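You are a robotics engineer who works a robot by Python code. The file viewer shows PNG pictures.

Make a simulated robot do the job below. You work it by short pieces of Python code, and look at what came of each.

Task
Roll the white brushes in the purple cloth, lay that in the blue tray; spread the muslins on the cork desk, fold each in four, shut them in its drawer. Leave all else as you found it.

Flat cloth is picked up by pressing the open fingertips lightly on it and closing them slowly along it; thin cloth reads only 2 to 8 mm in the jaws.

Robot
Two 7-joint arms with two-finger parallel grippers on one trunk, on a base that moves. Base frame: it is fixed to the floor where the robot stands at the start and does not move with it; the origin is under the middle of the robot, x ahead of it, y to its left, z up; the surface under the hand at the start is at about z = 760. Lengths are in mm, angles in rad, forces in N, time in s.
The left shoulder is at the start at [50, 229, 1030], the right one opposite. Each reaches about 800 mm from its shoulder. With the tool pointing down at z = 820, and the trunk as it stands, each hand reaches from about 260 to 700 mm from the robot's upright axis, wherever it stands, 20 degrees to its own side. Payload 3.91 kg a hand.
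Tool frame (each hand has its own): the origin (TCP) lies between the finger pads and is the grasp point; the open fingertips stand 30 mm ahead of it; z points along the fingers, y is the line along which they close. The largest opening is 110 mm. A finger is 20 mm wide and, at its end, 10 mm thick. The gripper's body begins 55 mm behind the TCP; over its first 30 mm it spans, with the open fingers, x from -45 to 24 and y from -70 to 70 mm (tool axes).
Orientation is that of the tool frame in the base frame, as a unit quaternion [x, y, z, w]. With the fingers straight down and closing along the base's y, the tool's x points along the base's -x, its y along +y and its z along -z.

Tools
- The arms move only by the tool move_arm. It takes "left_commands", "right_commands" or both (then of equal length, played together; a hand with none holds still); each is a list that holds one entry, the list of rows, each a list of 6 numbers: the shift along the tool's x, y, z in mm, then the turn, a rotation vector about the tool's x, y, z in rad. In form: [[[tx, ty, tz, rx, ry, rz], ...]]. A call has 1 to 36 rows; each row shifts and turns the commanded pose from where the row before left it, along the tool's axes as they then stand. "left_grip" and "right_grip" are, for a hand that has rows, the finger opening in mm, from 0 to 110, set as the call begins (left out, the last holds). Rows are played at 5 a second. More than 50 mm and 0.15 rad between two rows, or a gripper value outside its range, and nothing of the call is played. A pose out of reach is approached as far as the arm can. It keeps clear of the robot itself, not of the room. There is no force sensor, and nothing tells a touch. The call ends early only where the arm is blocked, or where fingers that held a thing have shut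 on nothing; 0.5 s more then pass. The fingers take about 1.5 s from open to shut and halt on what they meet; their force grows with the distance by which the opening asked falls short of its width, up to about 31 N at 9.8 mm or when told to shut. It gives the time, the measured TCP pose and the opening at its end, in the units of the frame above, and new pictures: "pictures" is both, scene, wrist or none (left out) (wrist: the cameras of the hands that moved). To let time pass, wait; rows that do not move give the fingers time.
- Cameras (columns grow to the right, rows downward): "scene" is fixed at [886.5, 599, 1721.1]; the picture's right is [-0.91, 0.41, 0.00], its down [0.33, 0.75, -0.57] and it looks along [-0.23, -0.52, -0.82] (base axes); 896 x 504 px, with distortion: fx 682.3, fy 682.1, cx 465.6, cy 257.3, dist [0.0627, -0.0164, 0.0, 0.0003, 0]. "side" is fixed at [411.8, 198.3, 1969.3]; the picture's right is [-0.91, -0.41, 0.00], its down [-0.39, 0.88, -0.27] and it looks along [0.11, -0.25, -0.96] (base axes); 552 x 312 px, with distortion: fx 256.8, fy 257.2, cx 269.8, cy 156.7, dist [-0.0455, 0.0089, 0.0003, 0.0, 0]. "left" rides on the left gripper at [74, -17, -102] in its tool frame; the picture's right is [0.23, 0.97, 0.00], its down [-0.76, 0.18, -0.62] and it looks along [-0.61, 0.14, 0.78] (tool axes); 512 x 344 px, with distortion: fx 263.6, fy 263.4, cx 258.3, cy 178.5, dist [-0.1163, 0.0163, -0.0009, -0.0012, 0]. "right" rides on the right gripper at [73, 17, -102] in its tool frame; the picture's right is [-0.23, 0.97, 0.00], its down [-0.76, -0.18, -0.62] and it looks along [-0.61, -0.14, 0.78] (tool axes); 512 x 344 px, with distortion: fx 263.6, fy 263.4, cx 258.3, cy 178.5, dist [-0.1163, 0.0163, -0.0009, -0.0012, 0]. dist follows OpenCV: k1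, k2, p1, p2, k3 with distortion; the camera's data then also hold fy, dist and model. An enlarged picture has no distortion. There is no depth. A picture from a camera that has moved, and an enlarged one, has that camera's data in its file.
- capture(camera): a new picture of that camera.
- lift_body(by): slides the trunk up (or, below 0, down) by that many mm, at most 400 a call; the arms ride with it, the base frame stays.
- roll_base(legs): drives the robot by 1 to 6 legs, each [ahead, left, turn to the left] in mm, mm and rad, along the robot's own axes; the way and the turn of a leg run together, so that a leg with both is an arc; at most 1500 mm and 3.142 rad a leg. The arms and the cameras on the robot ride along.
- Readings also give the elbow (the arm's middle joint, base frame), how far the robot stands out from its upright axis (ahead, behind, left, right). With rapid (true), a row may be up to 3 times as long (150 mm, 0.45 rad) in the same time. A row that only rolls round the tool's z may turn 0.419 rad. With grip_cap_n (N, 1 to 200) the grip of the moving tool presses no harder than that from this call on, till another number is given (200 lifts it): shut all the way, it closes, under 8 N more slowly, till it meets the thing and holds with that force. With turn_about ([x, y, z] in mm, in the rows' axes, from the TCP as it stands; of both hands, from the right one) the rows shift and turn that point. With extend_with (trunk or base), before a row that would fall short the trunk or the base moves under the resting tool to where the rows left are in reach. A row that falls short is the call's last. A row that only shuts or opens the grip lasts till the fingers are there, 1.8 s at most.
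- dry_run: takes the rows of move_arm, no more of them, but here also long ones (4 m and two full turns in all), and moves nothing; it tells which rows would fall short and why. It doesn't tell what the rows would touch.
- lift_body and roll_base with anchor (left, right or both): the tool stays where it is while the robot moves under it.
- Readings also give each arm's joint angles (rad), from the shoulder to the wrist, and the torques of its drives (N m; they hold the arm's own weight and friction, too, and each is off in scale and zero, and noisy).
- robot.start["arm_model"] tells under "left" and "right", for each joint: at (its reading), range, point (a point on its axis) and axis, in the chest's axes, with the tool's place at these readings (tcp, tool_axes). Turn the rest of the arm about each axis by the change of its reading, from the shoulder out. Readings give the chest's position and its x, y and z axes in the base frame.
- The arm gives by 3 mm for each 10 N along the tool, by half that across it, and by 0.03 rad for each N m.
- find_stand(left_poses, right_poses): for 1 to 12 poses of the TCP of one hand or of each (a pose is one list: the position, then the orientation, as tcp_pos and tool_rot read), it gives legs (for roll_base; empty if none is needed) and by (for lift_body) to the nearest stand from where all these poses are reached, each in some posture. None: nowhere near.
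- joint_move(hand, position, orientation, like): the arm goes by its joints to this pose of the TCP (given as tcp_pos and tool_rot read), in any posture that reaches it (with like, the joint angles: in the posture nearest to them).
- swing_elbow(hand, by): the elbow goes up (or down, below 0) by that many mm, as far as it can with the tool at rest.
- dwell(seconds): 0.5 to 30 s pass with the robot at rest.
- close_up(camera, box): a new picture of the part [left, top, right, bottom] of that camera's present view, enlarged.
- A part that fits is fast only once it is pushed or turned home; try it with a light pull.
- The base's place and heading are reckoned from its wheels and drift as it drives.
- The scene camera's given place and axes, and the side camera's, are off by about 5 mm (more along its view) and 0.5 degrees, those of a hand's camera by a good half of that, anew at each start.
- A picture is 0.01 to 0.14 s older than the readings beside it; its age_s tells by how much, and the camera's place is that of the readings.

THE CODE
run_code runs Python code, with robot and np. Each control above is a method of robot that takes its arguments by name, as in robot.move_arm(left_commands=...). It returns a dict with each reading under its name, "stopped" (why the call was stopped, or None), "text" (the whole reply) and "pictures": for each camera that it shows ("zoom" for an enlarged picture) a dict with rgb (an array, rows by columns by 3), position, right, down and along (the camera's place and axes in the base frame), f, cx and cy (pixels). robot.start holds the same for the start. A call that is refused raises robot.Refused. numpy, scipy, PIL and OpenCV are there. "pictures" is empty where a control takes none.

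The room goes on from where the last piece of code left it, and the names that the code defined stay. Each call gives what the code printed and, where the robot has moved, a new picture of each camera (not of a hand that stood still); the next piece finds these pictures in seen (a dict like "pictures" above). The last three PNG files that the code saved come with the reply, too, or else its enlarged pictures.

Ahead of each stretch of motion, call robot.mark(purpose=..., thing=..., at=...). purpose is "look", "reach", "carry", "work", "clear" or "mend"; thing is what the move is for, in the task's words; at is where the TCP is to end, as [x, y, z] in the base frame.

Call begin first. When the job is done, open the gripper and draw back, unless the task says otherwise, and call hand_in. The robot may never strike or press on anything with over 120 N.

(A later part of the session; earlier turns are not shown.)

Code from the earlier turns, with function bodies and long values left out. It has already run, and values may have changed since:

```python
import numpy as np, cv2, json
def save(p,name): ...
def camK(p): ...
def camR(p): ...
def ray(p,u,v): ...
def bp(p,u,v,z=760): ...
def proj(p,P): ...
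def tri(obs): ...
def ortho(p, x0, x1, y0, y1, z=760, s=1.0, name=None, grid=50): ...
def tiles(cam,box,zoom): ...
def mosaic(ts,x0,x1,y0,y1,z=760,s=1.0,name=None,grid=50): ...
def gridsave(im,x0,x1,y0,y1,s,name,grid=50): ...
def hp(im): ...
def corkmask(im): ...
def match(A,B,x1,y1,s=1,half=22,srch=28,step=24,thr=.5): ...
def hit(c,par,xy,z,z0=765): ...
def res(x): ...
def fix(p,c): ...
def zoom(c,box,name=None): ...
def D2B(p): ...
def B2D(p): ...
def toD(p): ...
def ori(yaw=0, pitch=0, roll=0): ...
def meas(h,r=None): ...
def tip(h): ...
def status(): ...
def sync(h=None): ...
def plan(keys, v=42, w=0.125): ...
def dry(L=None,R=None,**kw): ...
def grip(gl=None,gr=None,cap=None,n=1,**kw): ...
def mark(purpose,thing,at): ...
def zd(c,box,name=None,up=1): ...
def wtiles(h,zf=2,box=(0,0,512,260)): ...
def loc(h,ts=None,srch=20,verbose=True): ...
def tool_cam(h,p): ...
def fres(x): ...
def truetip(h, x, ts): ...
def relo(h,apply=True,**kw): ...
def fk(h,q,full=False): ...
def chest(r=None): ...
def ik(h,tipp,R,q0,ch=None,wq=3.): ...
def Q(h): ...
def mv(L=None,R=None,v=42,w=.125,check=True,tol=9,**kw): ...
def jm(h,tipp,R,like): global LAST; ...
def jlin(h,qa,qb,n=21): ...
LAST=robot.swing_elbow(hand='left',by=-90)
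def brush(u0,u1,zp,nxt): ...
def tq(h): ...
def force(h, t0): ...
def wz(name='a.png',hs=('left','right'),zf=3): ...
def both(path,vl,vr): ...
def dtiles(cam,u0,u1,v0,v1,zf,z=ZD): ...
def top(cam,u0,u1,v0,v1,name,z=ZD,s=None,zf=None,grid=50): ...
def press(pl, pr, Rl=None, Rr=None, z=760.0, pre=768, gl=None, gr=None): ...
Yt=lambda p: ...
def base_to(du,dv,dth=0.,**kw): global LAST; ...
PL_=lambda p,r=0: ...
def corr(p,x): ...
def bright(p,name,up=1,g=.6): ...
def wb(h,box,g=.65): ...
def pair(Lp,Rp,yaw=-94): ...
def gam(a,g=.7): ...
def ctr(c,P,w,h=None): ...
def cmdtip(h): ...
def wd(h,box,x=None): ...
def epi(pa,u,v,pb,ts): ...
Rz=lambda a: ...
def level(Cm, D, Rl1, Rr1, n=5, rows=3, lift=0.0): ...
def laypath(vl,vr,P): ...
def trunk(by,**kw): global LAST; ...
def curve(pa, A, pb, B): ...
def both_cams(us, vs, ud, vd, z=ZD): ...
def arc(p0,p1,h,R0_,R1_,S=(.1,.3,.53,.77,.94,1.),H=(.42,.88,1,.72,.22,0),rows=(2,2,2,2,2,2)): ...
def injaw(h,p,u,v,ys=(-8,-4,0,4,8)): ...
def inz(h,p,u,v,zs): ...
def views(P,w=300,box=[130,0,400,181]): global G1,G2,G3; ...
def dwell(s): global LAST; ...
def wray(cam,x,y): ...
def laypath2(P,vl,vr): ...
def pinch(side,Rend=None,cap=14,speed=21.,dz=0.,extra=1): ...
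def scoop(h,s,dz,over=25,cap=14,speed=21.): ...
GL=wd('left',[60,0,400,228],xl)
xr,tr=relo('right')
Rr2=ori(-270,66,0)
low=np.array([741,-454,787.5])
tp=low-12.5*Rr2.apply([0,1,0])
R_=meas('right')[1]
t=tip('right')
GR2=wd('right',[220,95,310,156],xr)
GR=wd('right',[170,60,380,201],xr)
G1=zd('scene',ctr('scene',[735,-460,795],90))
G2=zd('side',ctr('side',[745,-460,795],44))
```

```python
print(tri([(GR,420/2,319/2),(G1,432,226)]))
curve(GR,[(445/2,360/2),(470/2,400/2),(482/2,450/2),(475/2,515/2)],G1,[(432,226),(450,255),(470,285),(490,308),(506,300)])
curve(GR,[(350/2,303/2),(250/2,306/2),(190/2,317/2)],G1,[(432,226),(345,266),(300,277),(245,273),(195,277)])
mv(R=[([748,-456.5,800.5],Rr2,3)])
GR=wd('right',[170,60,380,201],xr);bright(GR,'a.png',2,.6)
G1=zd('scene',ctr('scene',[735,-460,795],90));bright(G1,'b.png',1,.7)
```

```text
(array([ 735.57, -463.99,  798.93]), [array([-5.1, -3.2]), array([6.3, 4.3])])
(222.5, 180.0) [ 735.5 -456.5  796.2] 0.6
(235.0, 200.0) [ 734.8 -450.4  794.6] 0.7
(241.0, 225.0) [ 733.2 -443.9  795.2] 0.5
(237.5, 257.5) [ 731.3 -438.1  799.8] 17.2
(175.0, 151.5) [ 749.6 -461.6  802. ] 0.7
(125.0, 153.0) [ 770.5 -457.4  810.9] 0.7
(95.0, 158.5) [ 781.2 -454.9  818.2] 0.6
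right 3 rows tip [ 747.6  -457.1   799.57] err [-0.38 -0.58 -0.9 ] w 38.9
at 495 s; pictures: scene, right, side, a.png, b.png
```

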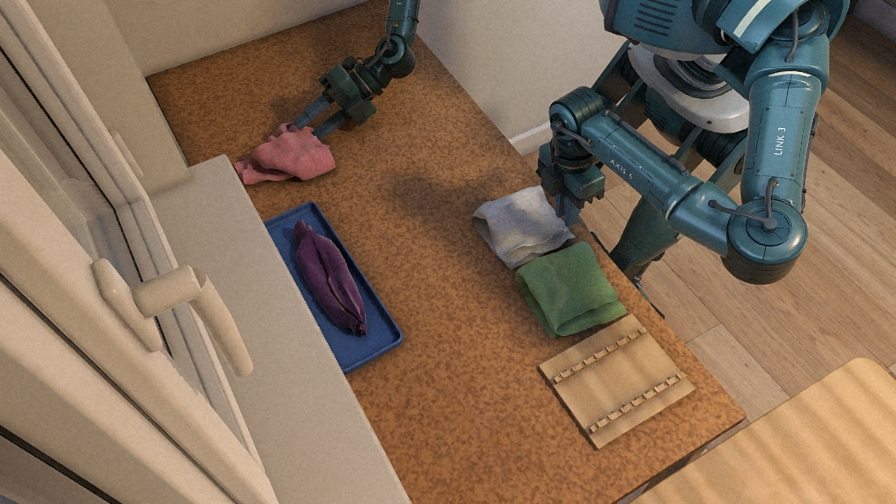

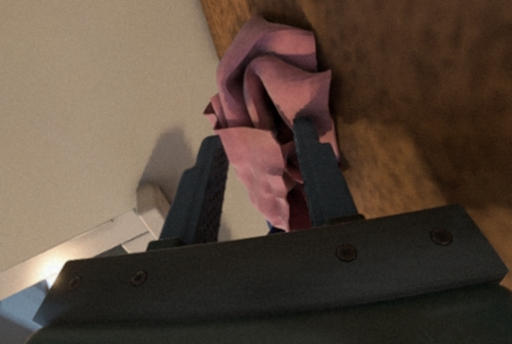

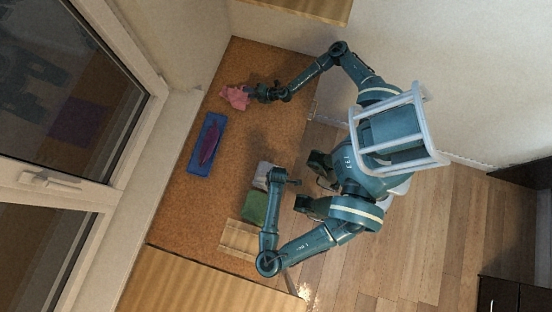

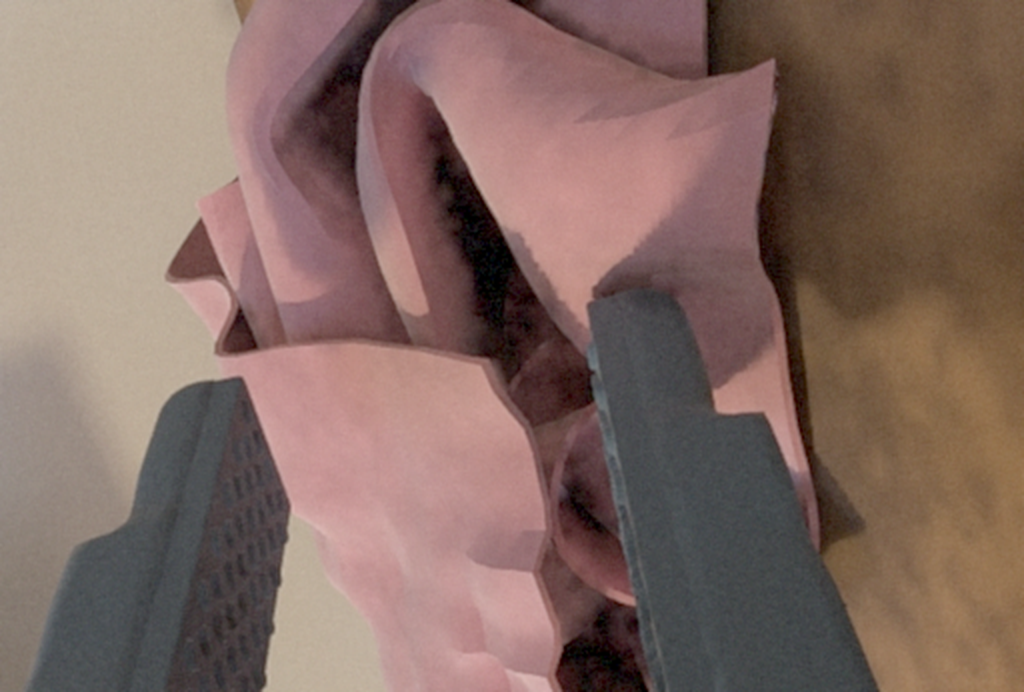

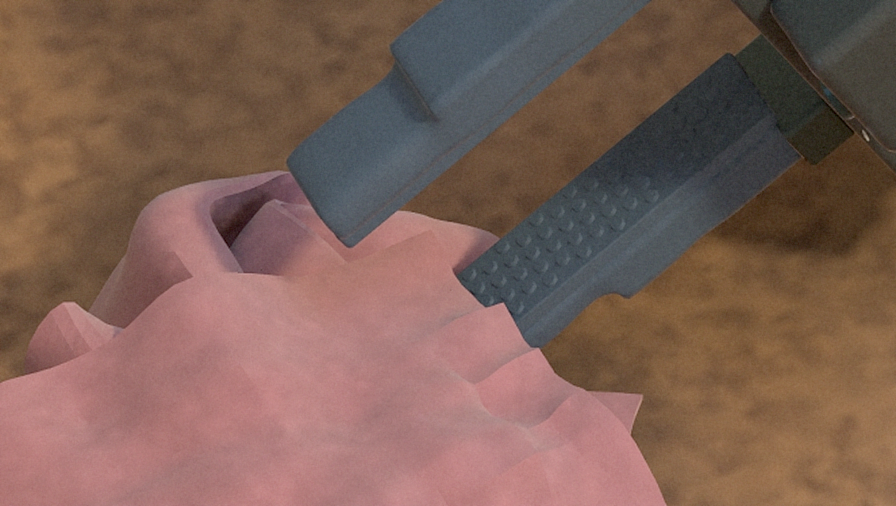

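```python
mark('carry','pink muslin',[735,-450,850])
mv(R=[([749,-456.5,801],Rr2,2),([754,-456.5,802.5],Rr2,3),(None,None,4)],gr=0,cap=14)
print(LAST['right_gripper_width'])
mv(R=[([738,-448,850],Rr2,3)])
GR=wd('right',[130,20,420,215],xr);bright(GR,'a.png',2,.6)
G1=zd('scene',ctr('scene',[755,-450,815],130));bright(G1,'b.png',1,.7)
```

```text
right 9 rows tip [ 753.06 -456.91  801.97] err [-0.93 -0.4  -0.5 ] w 2.0
2.0
right 3 rows tip [ 737.6  -448.61  849.27] err [-0.39 -0.59 -0.7 ] w 2.0
at 500 s; pictures: scene, right, side, a.png, b.png
```

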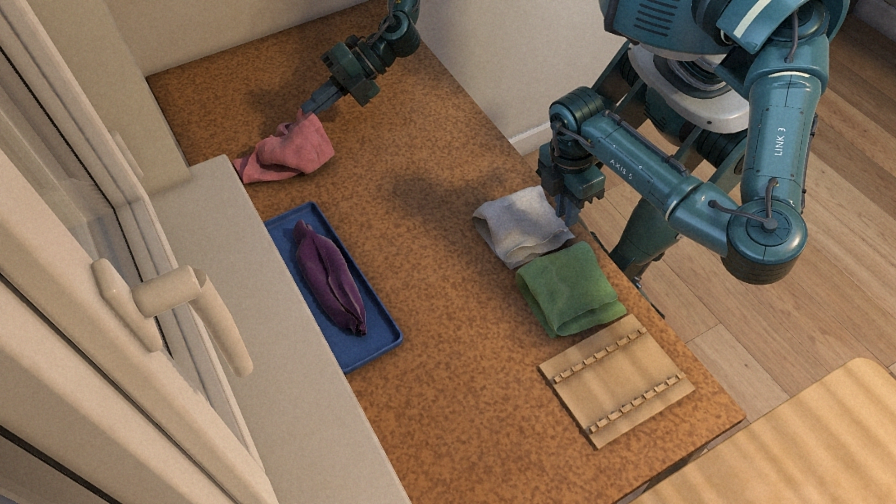

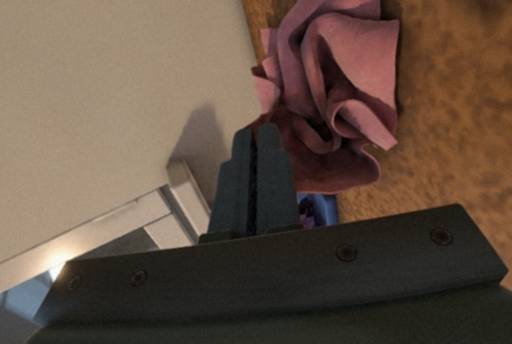

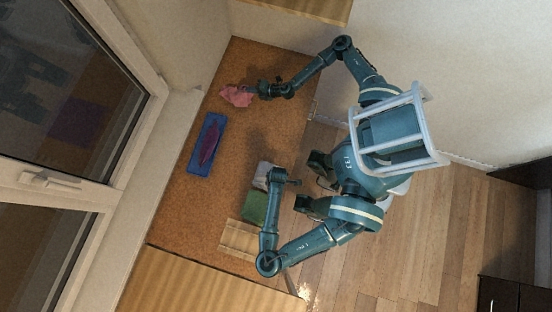

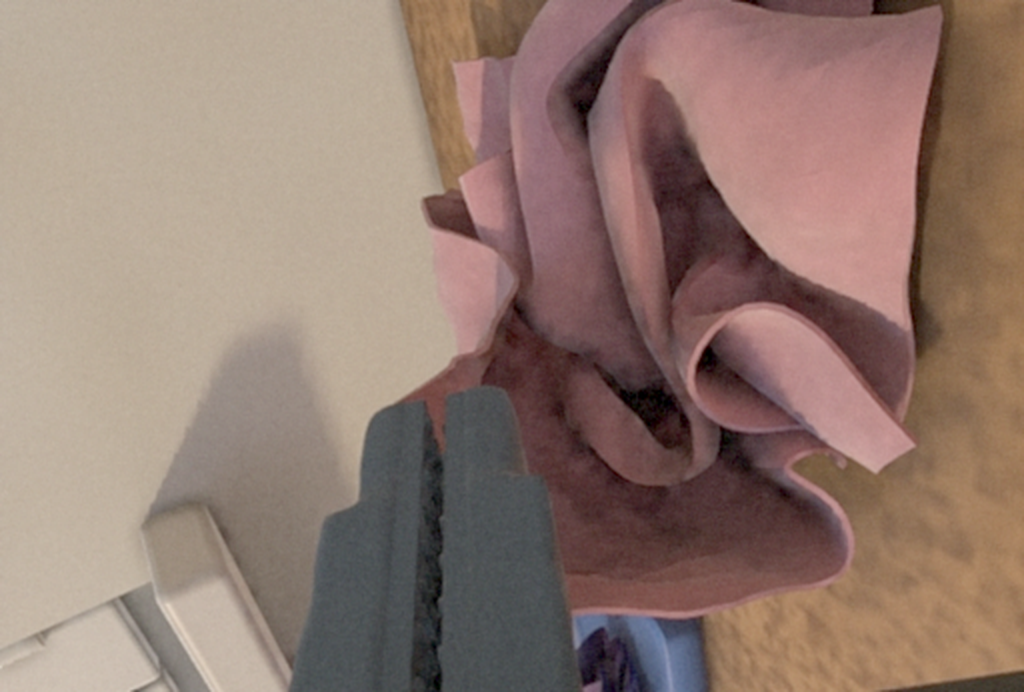

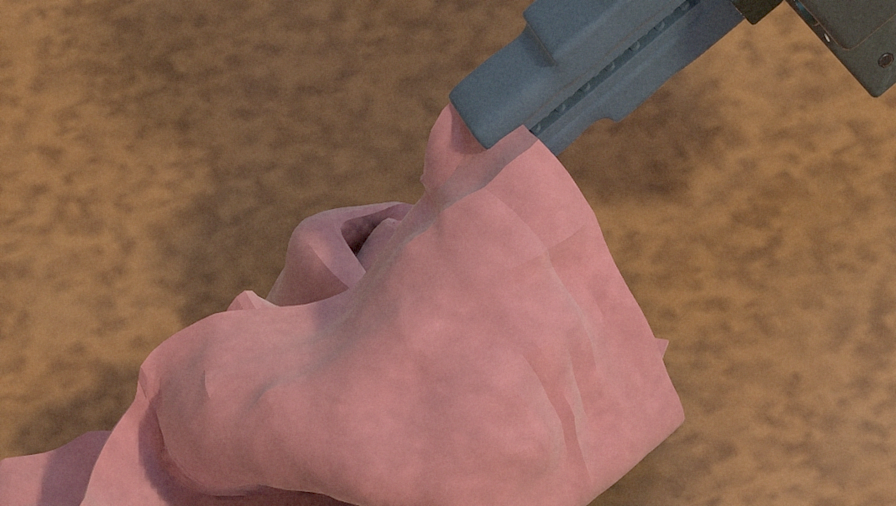

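```python
Rh=ori(-270,68,0)
for p in([725,-440,980],[690,-400,1090],[665,-350,1150]):print(ik('right',p,Rh,Q('right'))[2].round())
mark('carry','pink muslin',[690,-400,1090])
mv(R=[([728,-440,975],Rh),([690,-400,1090],Rh)],v=36)
status()
G1=zd('scene',ctr('scene',[700,-400,920],330));bright(G1,'b.png',1,.7)
```

```text
[ 345. -683. 1094.]
[ 357. -673. 1136.]
[ 388. -639. 1170.]
right 8 rows tip [ 689.66 -401.25 1089.72] err [-0.33 -1.22 -0.24] w 2.0
left tip [461.69 -26.92 820.05] meas-cmd [0.75 0.12 0.05] rot err mrad [-1.57  2.32 -5.25] w 14.9 elb [ 398.  247. 1037.]
   q [1.25, 0.83, -1.48, 2.28, 1.3, -1.66, 1.44] tq [9.41, 1.27, 5.29, 1.71, 0.04, -0.08, 0.01]
right tip [ 689.66 -401.25 1089.72] meas-cmd [-0.33 -1.22 -0.24] rot err mrad [ 6.16  1.44 -3.59] w 2.0 elb [ 355. -674. 1142.]
   q [1.76, 0.99, -1.57, 2.17, 0.62, -1.24, -0.22] tq [12.67, 0.48, 9.4, -0.56, -0.98, 0.58, -0.24]
t 501.7 stopped None chest [ 129.1  -192.85 1106.3 ]
at 503 s; pictures: scene, right, side, b.png
```

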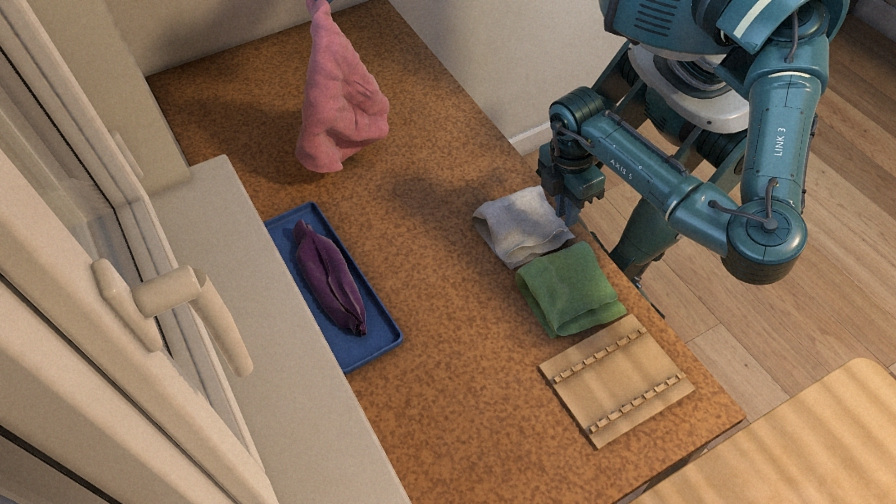

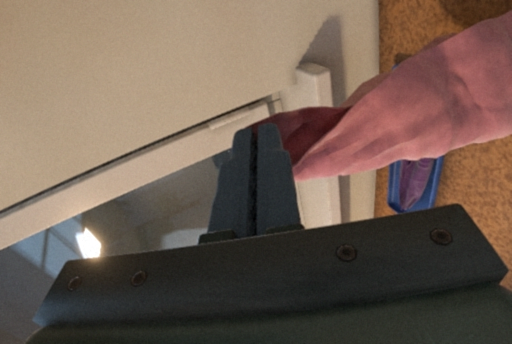

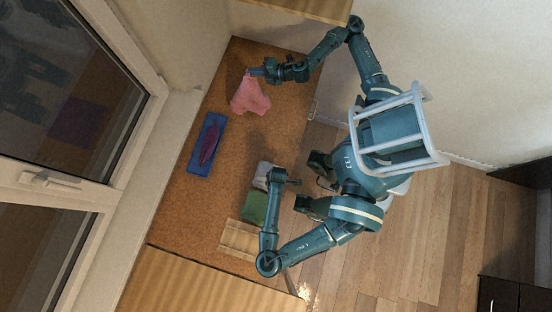

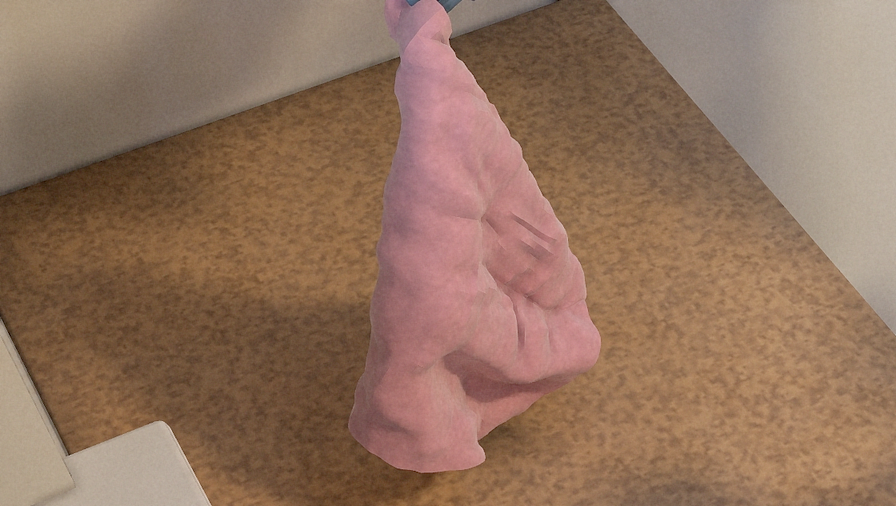

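```python
mark('carry','pink muslin',[655,-335,1155])
mv(R=[([655,-335,1155],Rh,5)])
dwell(3)
status()
G1=zd('scene',ctr('scene',[665,-335,930],330));bright(G1,'a.png',1,.7)
G2=zd('side',ctr('side',[665,-335,950],110));bright(G2,'b.png',2,.7)
GR=wd('right',[212,0,512,202]);bright(GR,'c.png',2,.7)
```

```text
right 5 rows tip [ 654.97 -336.17 1155.42] err [ 0.03 -1.08  0.56] w 2.0
left tip [461.6  -26.81 820.05] meas-cmd [0.66 0.24 0.05] rot err mrad [-1.58  2.25 -3.26] w 14.9 elb [ 398.  247. 1037.]
   q [1.25, 0.83, -1.48, 2.28, 1.3, -1.66, 1.44] tq [9.51, 1.0, 5.39, 1.67, 0.02, -0.09, 0.01]
right tip [ 655.06 -336.28 1155.02] meas-cmd [ 0.11 -1.19  0.16] rot err mrad [-0.71  4.97 -3.21] w 2.0 elb [ 391. -630. 1188.]
   q [1.92, 0.78, -1.48, 2.18, 0.8, -1.48, -0.17] tq [13.15, 0.54, 9.04, -1.49, -0.9, 0.41, -0.28]
t 508.9 stopped None chest [ 129.   -192.84 1106.3 ]
at 509 s; pictures: scene, right, side, a.png, b.png, c.png
```

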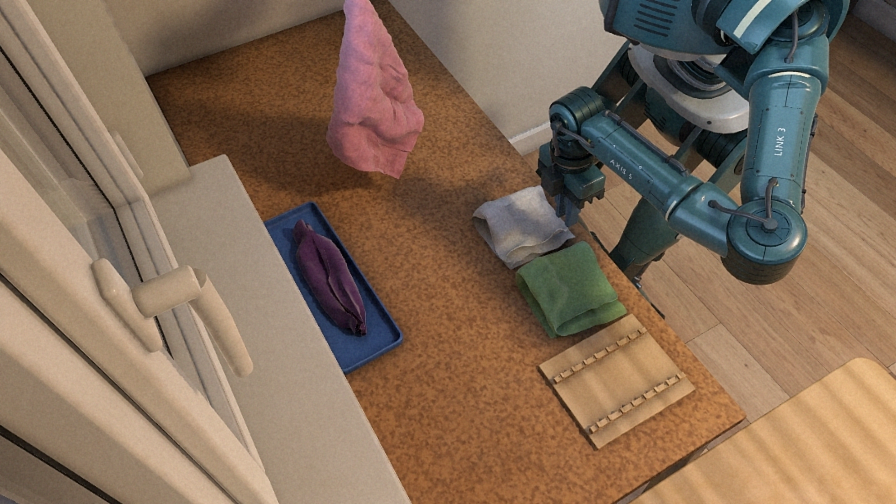

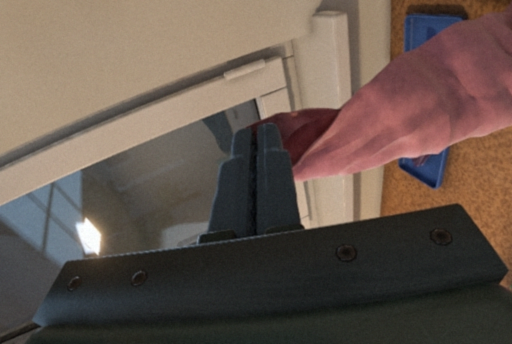

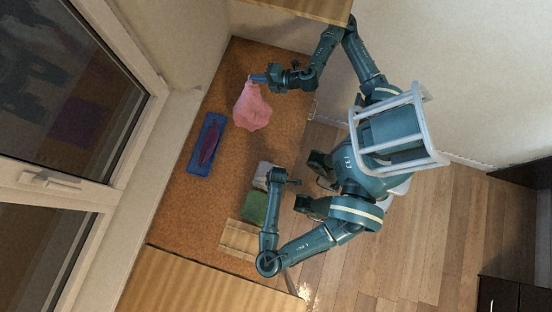

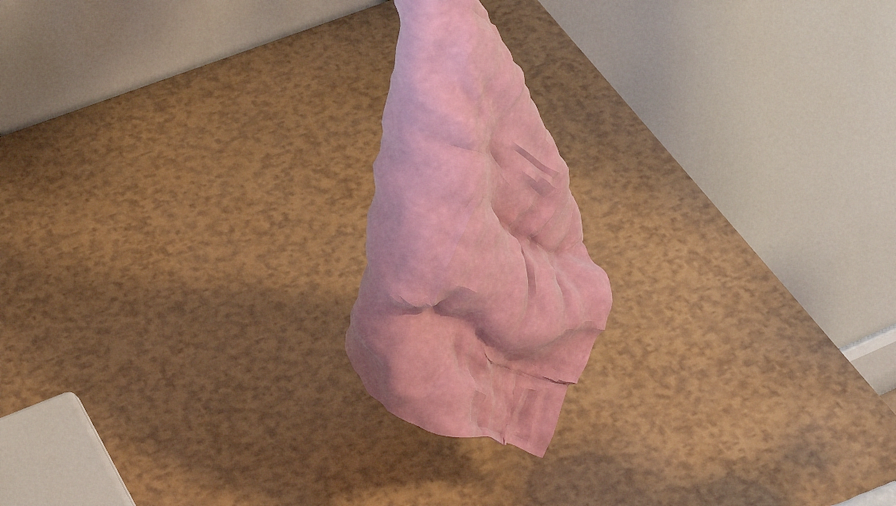

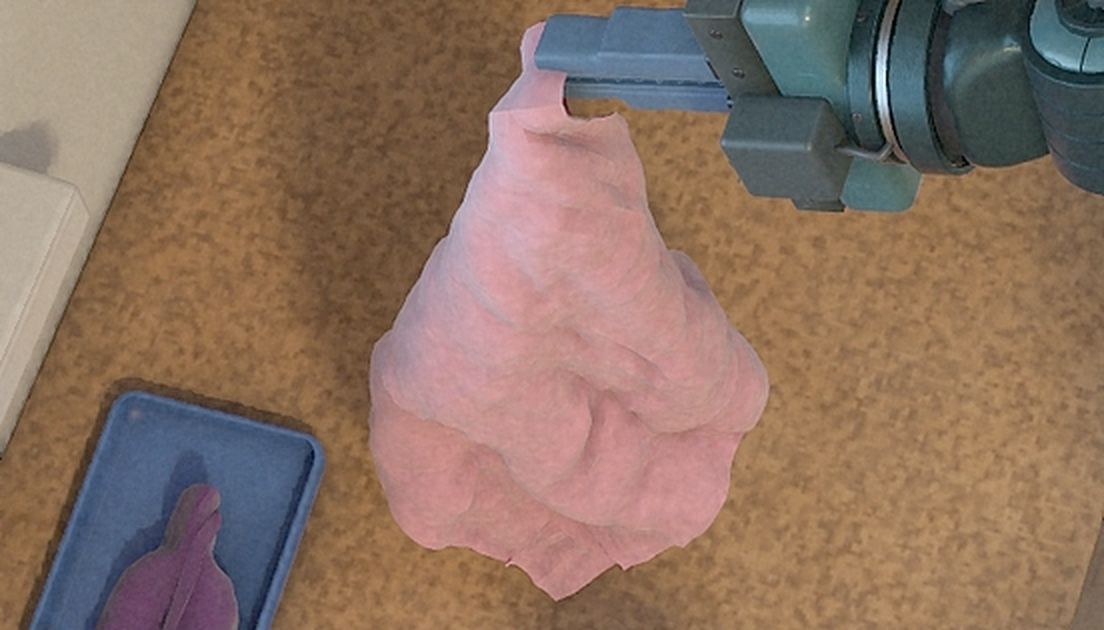

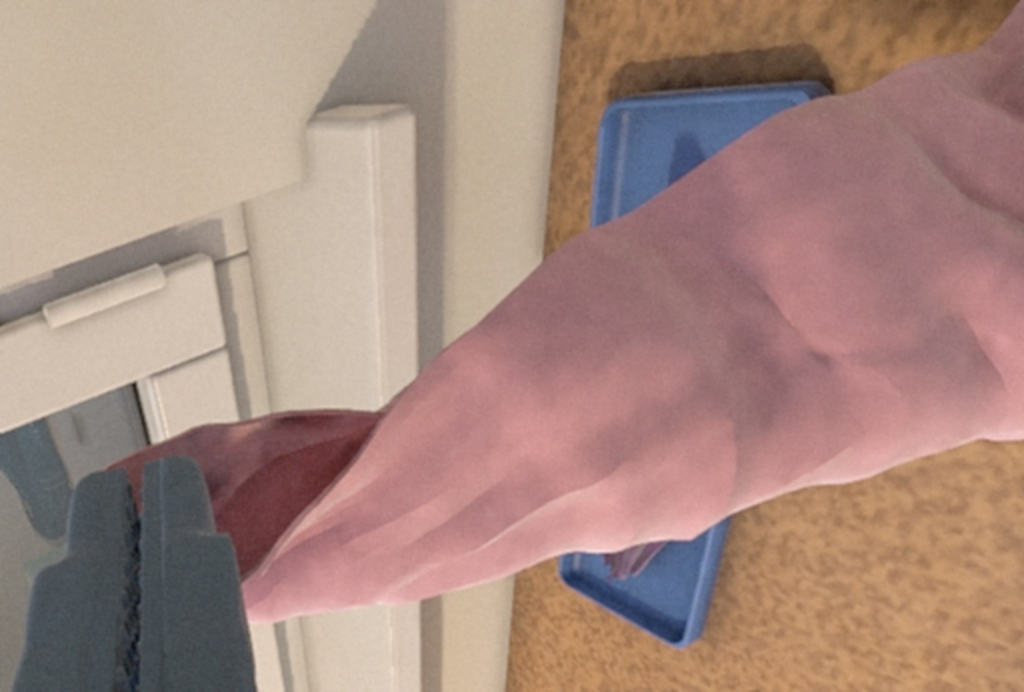

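```python
RK=[([655,-250,1155],ori(-295,60,0)),([657,-170,1158],ori(-345,42,0)),([660,-130,1160],ori(-395,28,0))]
q=Q('right')
for p,R_ in RK:
    q,e,el=ik('right',p,R_,q);print(q.round(2),round(e,1),el.round())
dry(None,RK)
for a in(0,30,50,70):
    q,e,el=ik('left',[690,-70,905],Rz(a)*ori(-90,0,-82),Q('left'));print(a,q.round(2),round(e,1),el.round())
```

```text
[ 1.88  0.46 -1.38  1.97  0.91 -1.65  0.27] 0.0 [ 444. -548. 1198.]
[ 1.83  0.12 -1.19  1.52  1.08 -1.82  0.97] 0.0 [ 472. -446. 1194.]
[ 1.83 -0.11 -1.06  1.11  1.11 -1.92  1.68] 0.0 [ 469. -376. 1195.]
20 rows: every row is in reach
0 [ 1.44  0.73 -1.96  1.11  0.18  1.16  1.12] 0.2 [ 426.  225. 1068.]
30 [ 1.26  1.02 -1.71  1.69  0.41  0.38  0.86] 0.1 [ 357.  286. 1050.]
50 [ 0.57  0.94 -0.91  1.95  0.22 -0.19  0.8 ] 0.2 [303. 275. 949.]
70 [ 1.    0.92 -1.51  2.08 -0.47 -0.85  1.68] 0.2 [359. 267. 998.]
at 509 s; pictures: scene, side
```

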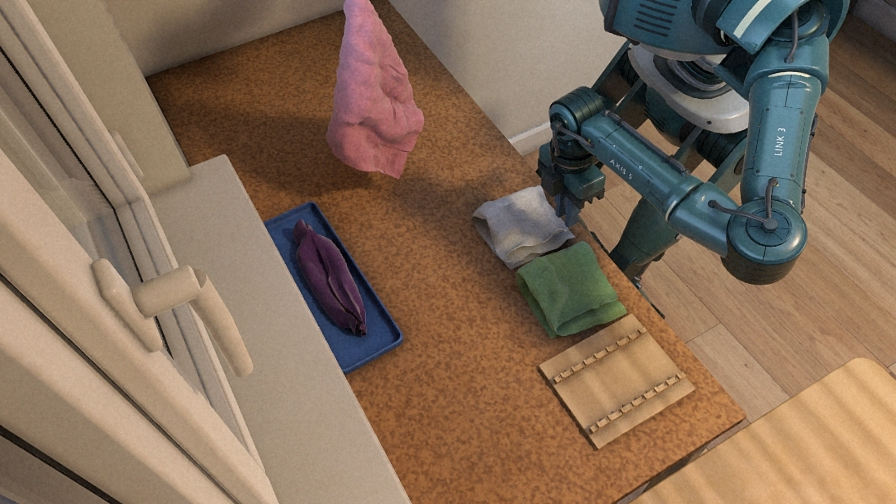

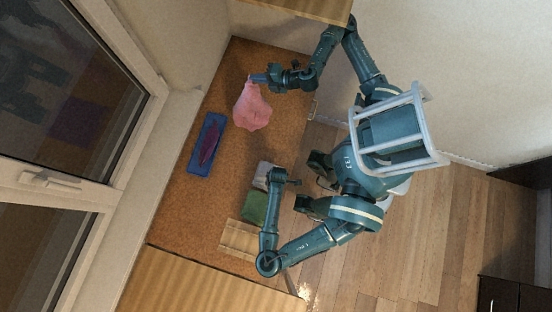

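```python
Rh=ori(-395,30,0)
RK=[([655,-240,1155],ori(-298,65,0)),([657,-180,1158],ori(-345,47,0)),([660,-155,1160],Rh)]
mark('carry','pink muslin',[660,-155,1160])
mv(R=RK)
dwell(3.5)
status()
G1=zd('scene',ctr('scene',[665,-155,940],330));bright(G1,'a.png',1,.7)
G2=zd('side',ctr('side',[665,-155,950],110));bright(G2,'b.png',2,.7)
GR=wd('right',[60,0,460,269]);bright(GR,'c.png',2,.7)
```

```text
right 20 rows tip [ 660.26 -156.05 1160.24] err [ 0.39 -1.18  0.32] w 2.0
left tip [461.6  -26.81 820.05] meas-cmd [0.66 0.24 0.05] rot err mrad [-1.58  2.25 -3.26] w 14.9 elb [ 398.  247. 1037.]
   q [1.25, 0.83, -1.48, 2.28, 1.3, -1.66, 1.44] tq [9.73, 0.93, 5.29, 1.7, 0.02, -0.1, 0.01]
right tip [ 660.49 -156.28 1160.06] meas-cmd [ 0.58 -1.3   0.12] rot err mrad [ 3.08  3.64 -3.76] w 2.0 elb [ 466. -416. 1215.]
   q [1.91, 0.02, -1.22, 1.24, 1.28, -1.83, 1.74] tq [16.49, 2.93, 8.22, 0.1, -0.42, 0.53, -0.22]
t 517.6 stopped None chest [ 129.   -192.84 1106.1 ]
at 518 s; pictures: scene, right, side, a.png, b.png, c.png
```

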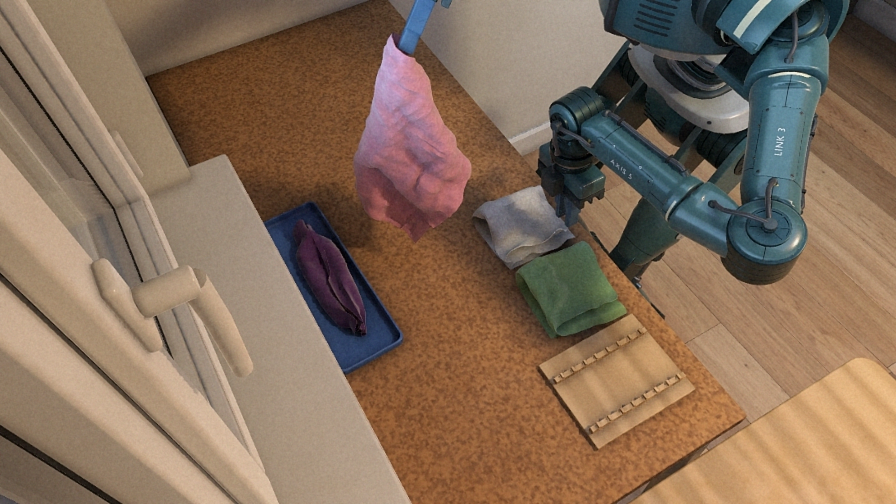

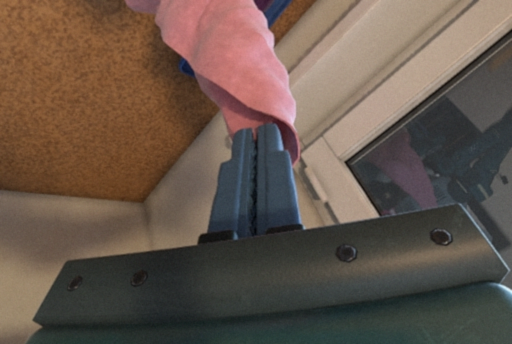

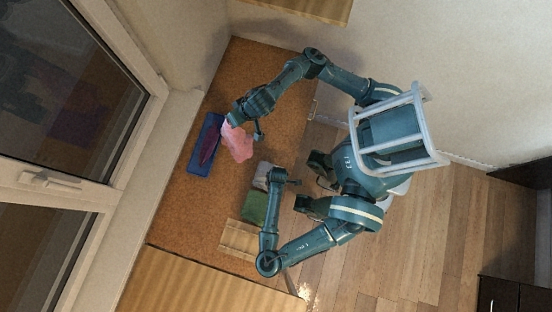

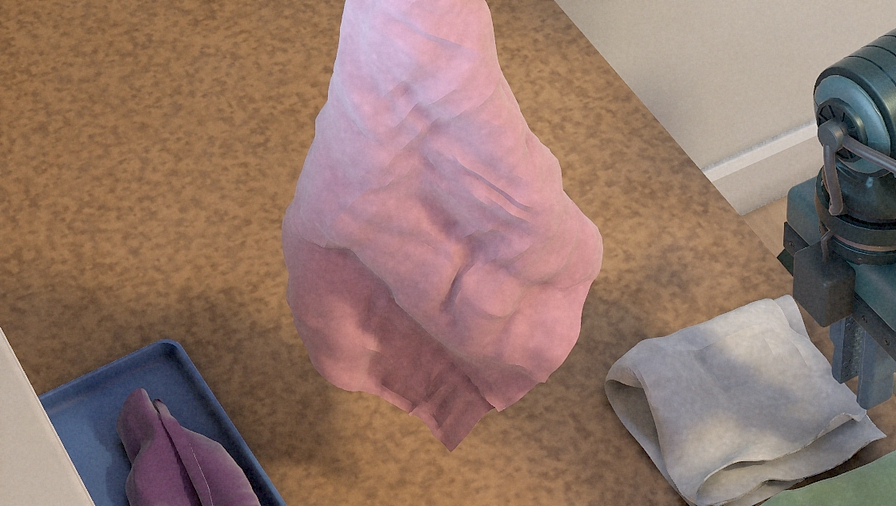

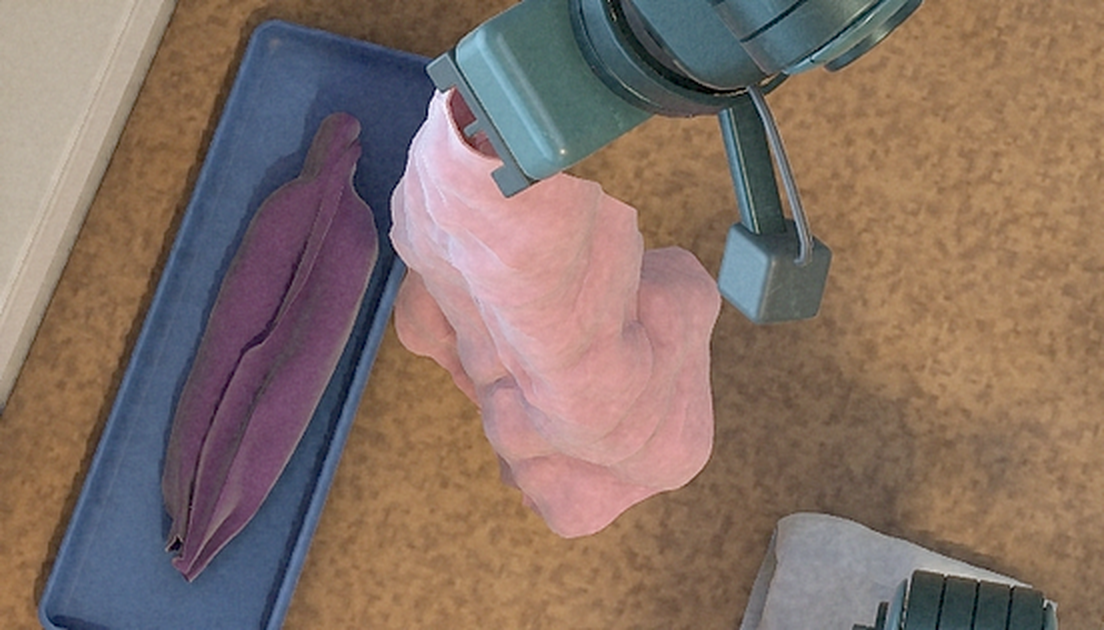

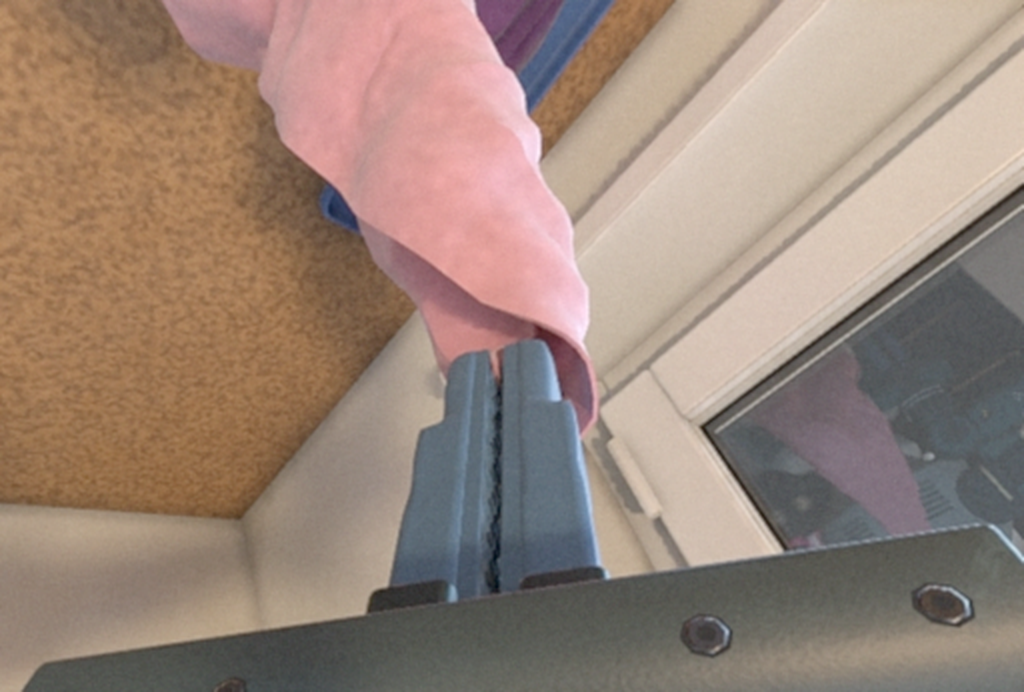

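```python
A0=G1
dwell(2.3)
G1=zd('scene',ctr('scene',[665,-155,940],330));bright(G1,'a.png',1,.7)
G2=zd('side',ctr('side',[665,-155,950],110));bright(G2,'b.png',2,.7)
GR=wd('right',[330,70,490,178]);bright(GR,'c.png',2,.45)
```

```text
at 520 s; pictures: scene, side, a.png, b.png, c.png
```

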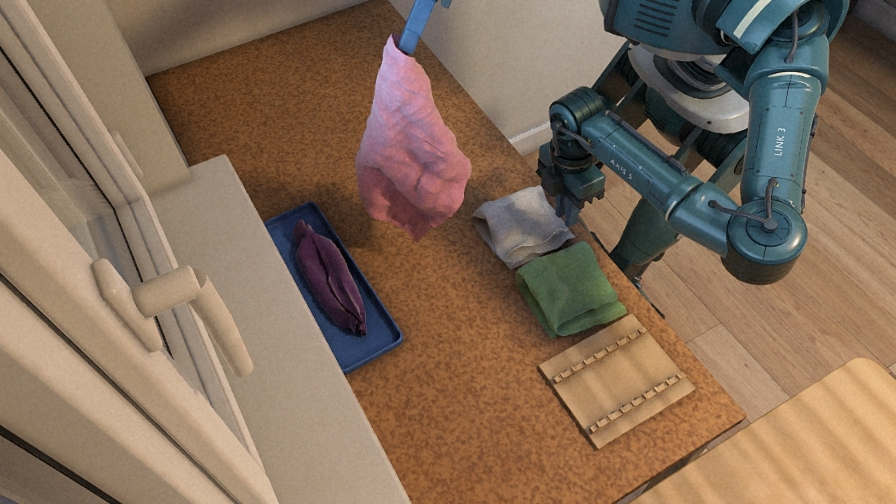

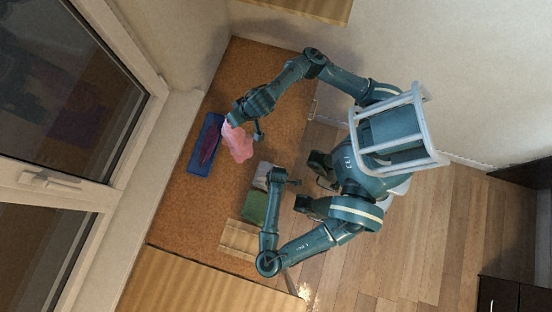

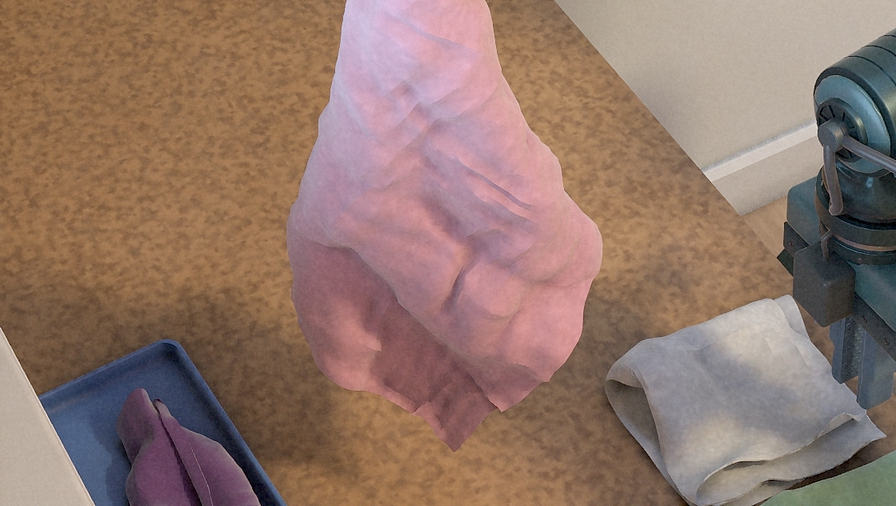

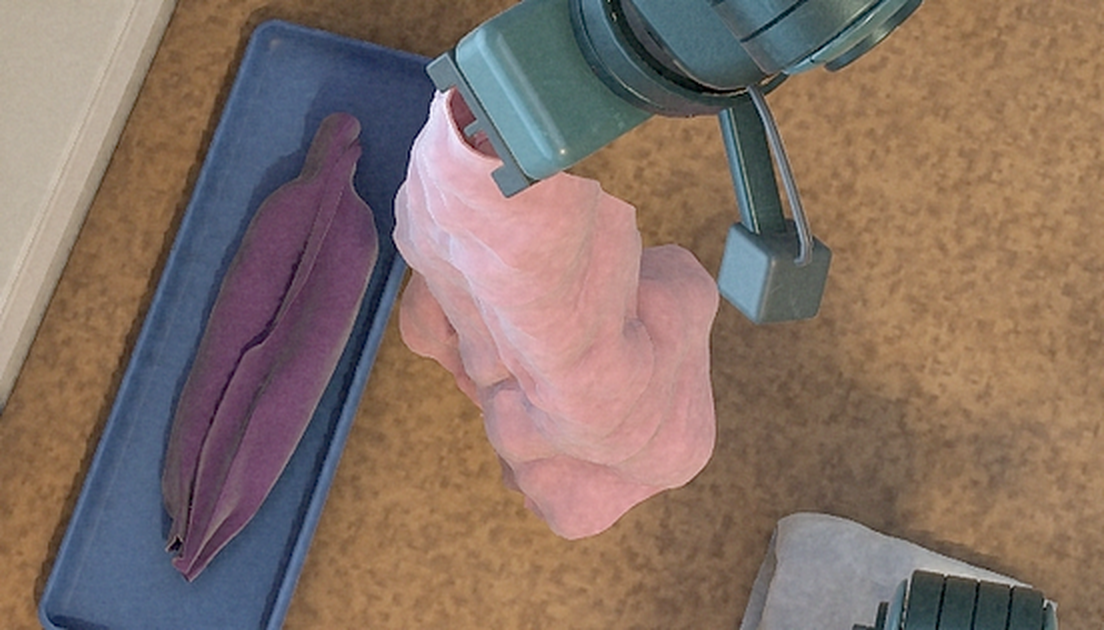

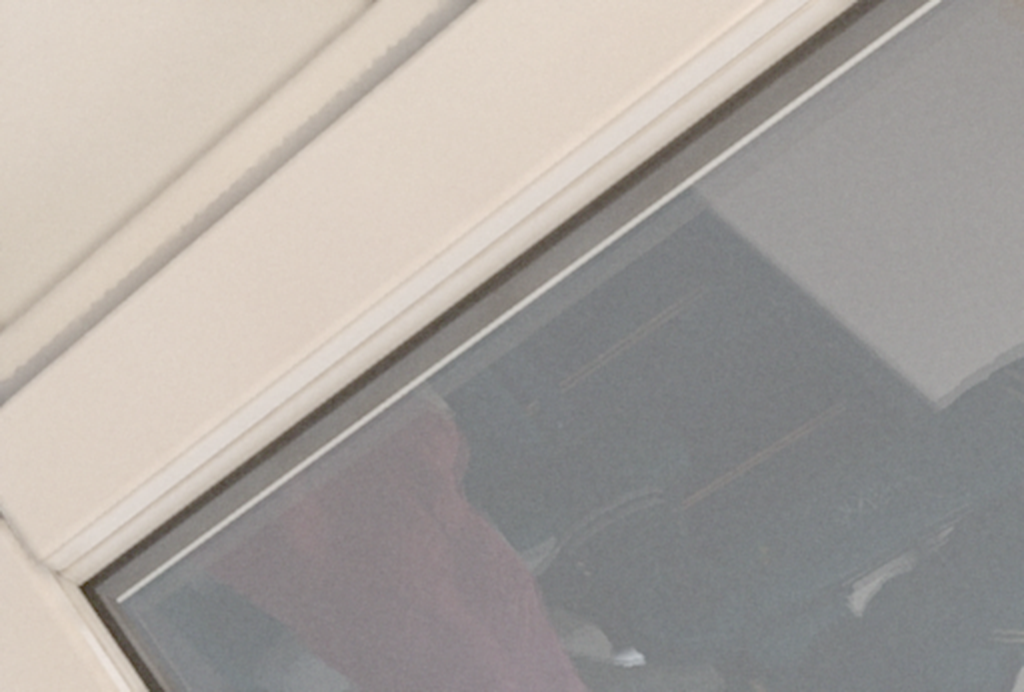

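```python
Rh=ori(-440,30,0);Rl=Rz(-18)*ori(0,72,0)
L=[([495,-70,895],Rz(-8)*ori(0,35,2)),([545,-135,925],Rl)]
R=[([672,-158,1160],ori(-418,30,0)),([684,-162,1160],Rh)]
print(ik('left',L[1][0],Rl,Q('left')))
mark('reach','pink muslin second corner',[545,-135,925])
mv(L,R,gl=36)
dwell(3)
status()
GL=wd('left',[60,0,460,269]);bright(GL,'a.png',2,.6)
G2=zd('side',ctr('side',[665,-155,950],110));bright(G2,'b.png',2,.7)
G1=zd('scene',ctr('scene',[665,-155,940],330));bright(G1,'c.png',1,.7)
```

```text
(array([ 1.17,  0.68, -1.78,  2.49, -0.24, -1.56,  1.58]), np.float64(9.200599156007568), array([ 418.4 ,  209.79, 1003.15]))
left hand would fall short: row 5, 6, 7, 8, 9, 10 (row 5: joint 4 at its end (1 is at the shoulder); short by 9.0 mm and 0.087 rad; the last pose is in reach with the trunk moved by 50.0 mm; with extend_with the robot looks for a place from which the rows are in reach)
Traceback (most recent call last):
  File "code230", line 6, in <module>
    mv(L,R,gl=36)
    ~~^^^^^^^^^^^
  File "code16", line 10, in mv
    print(r['text']);raise RuntimeError('dry run')
                     ^^^^^^^^^^^^^^^^^^^^^^^^^^^^^
RuntimeError: dry run
at 520 s; pictures: scene, side
```

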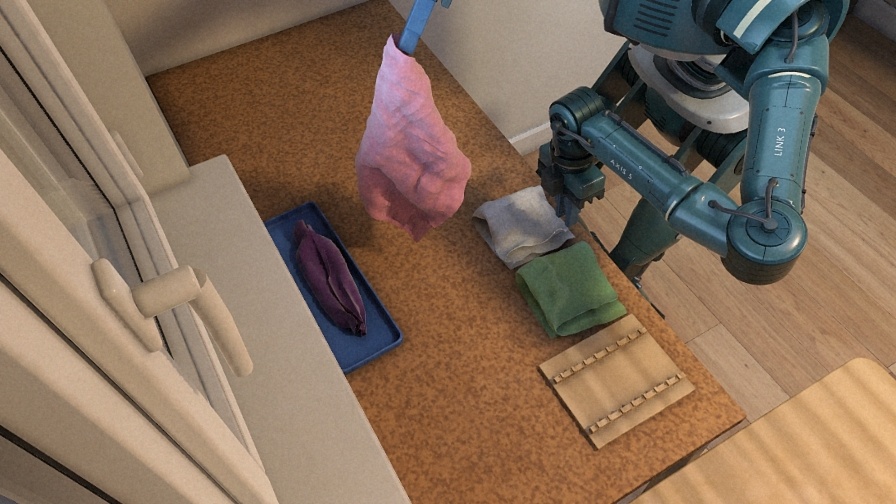

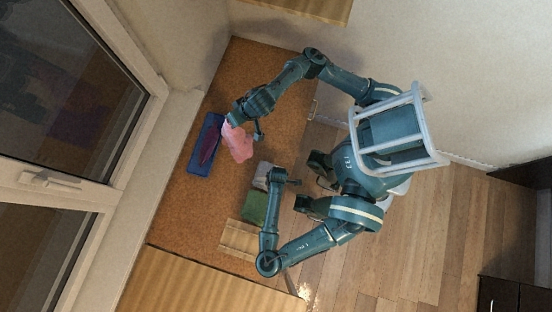

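```python
Rl=Rz(-14)*ori(0,70,0)
L=[([510,-120,880],Rz(-6)*ori(0,33,2)),([555,-190,922],Rl)]
R=[([675,-180,1160],ori(-418,30,0)),([690,-205,1160],Rh)]
print(ik('left',L[1][0],Rl,Q('left')))
mark('reach','pink muslin second corner',[555,-190,922])
mv(L,R,gl=36)
dwell(3)
status()
GL=wd('left',[60,0,460,269]);bright(GL,'a.png',2,.6)
G2=zd('side',ctr('side',[675,-195,950],110));bright(G2,'b.png',2,.7)
G1=zd('scene',ctr('scene',[675,-195,940],330));bright(G1,'c.png',1,.7)
```

```text
(array([ 1.32,  0.38, -1.83,  2.37, -0.05, -1.76,  1.72]), np.float64(0.08858039664991792), array([ 468.76,  128.  , 1027.26]))
left 11 rows tip [ 554.94 -191.3   922.54] err [-0.06 -1.14  0.42] w 36.0
right 11 rows tip [ 690.72 -206.52 1160.08] err [ 0.79 -1.54  0.12] w 2.0
left tip [ 554.96 -190.8   922.11] meas-cmd [-0.   -0.64  0.12] rot err mrad [ 0.36  0.05 -5.74] w 36.0 elb [ 475.  123. 1046.]
   q [1.38, 0.36, -1.89, 2.36, -0.02, -1.76, 1.79] tq [10.24, -0.52, 5.41, 2.06, -0.83, -0.21, -0.01]
right tip [ 690.62 -206.49 1159.98] meas-cmd [ 0.69 -1.53  0.02] rot err mrad [1.54 2.62 0.37] w 2.0 elb [ 467. -452. 1210.]
   q [1.88, 0.14, -1.22, 1.24, 1.27, -1.79, 2.42] tq [17.15, 2.34, 8.35, 0.09, -0.37, 0.53, -0.22]
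t 526.3 stopped None chest [ 128.99 -192.94 1107.9 ]
at 528 s; pictures: scene, right, left, side, a.png, b.png, c.png
```

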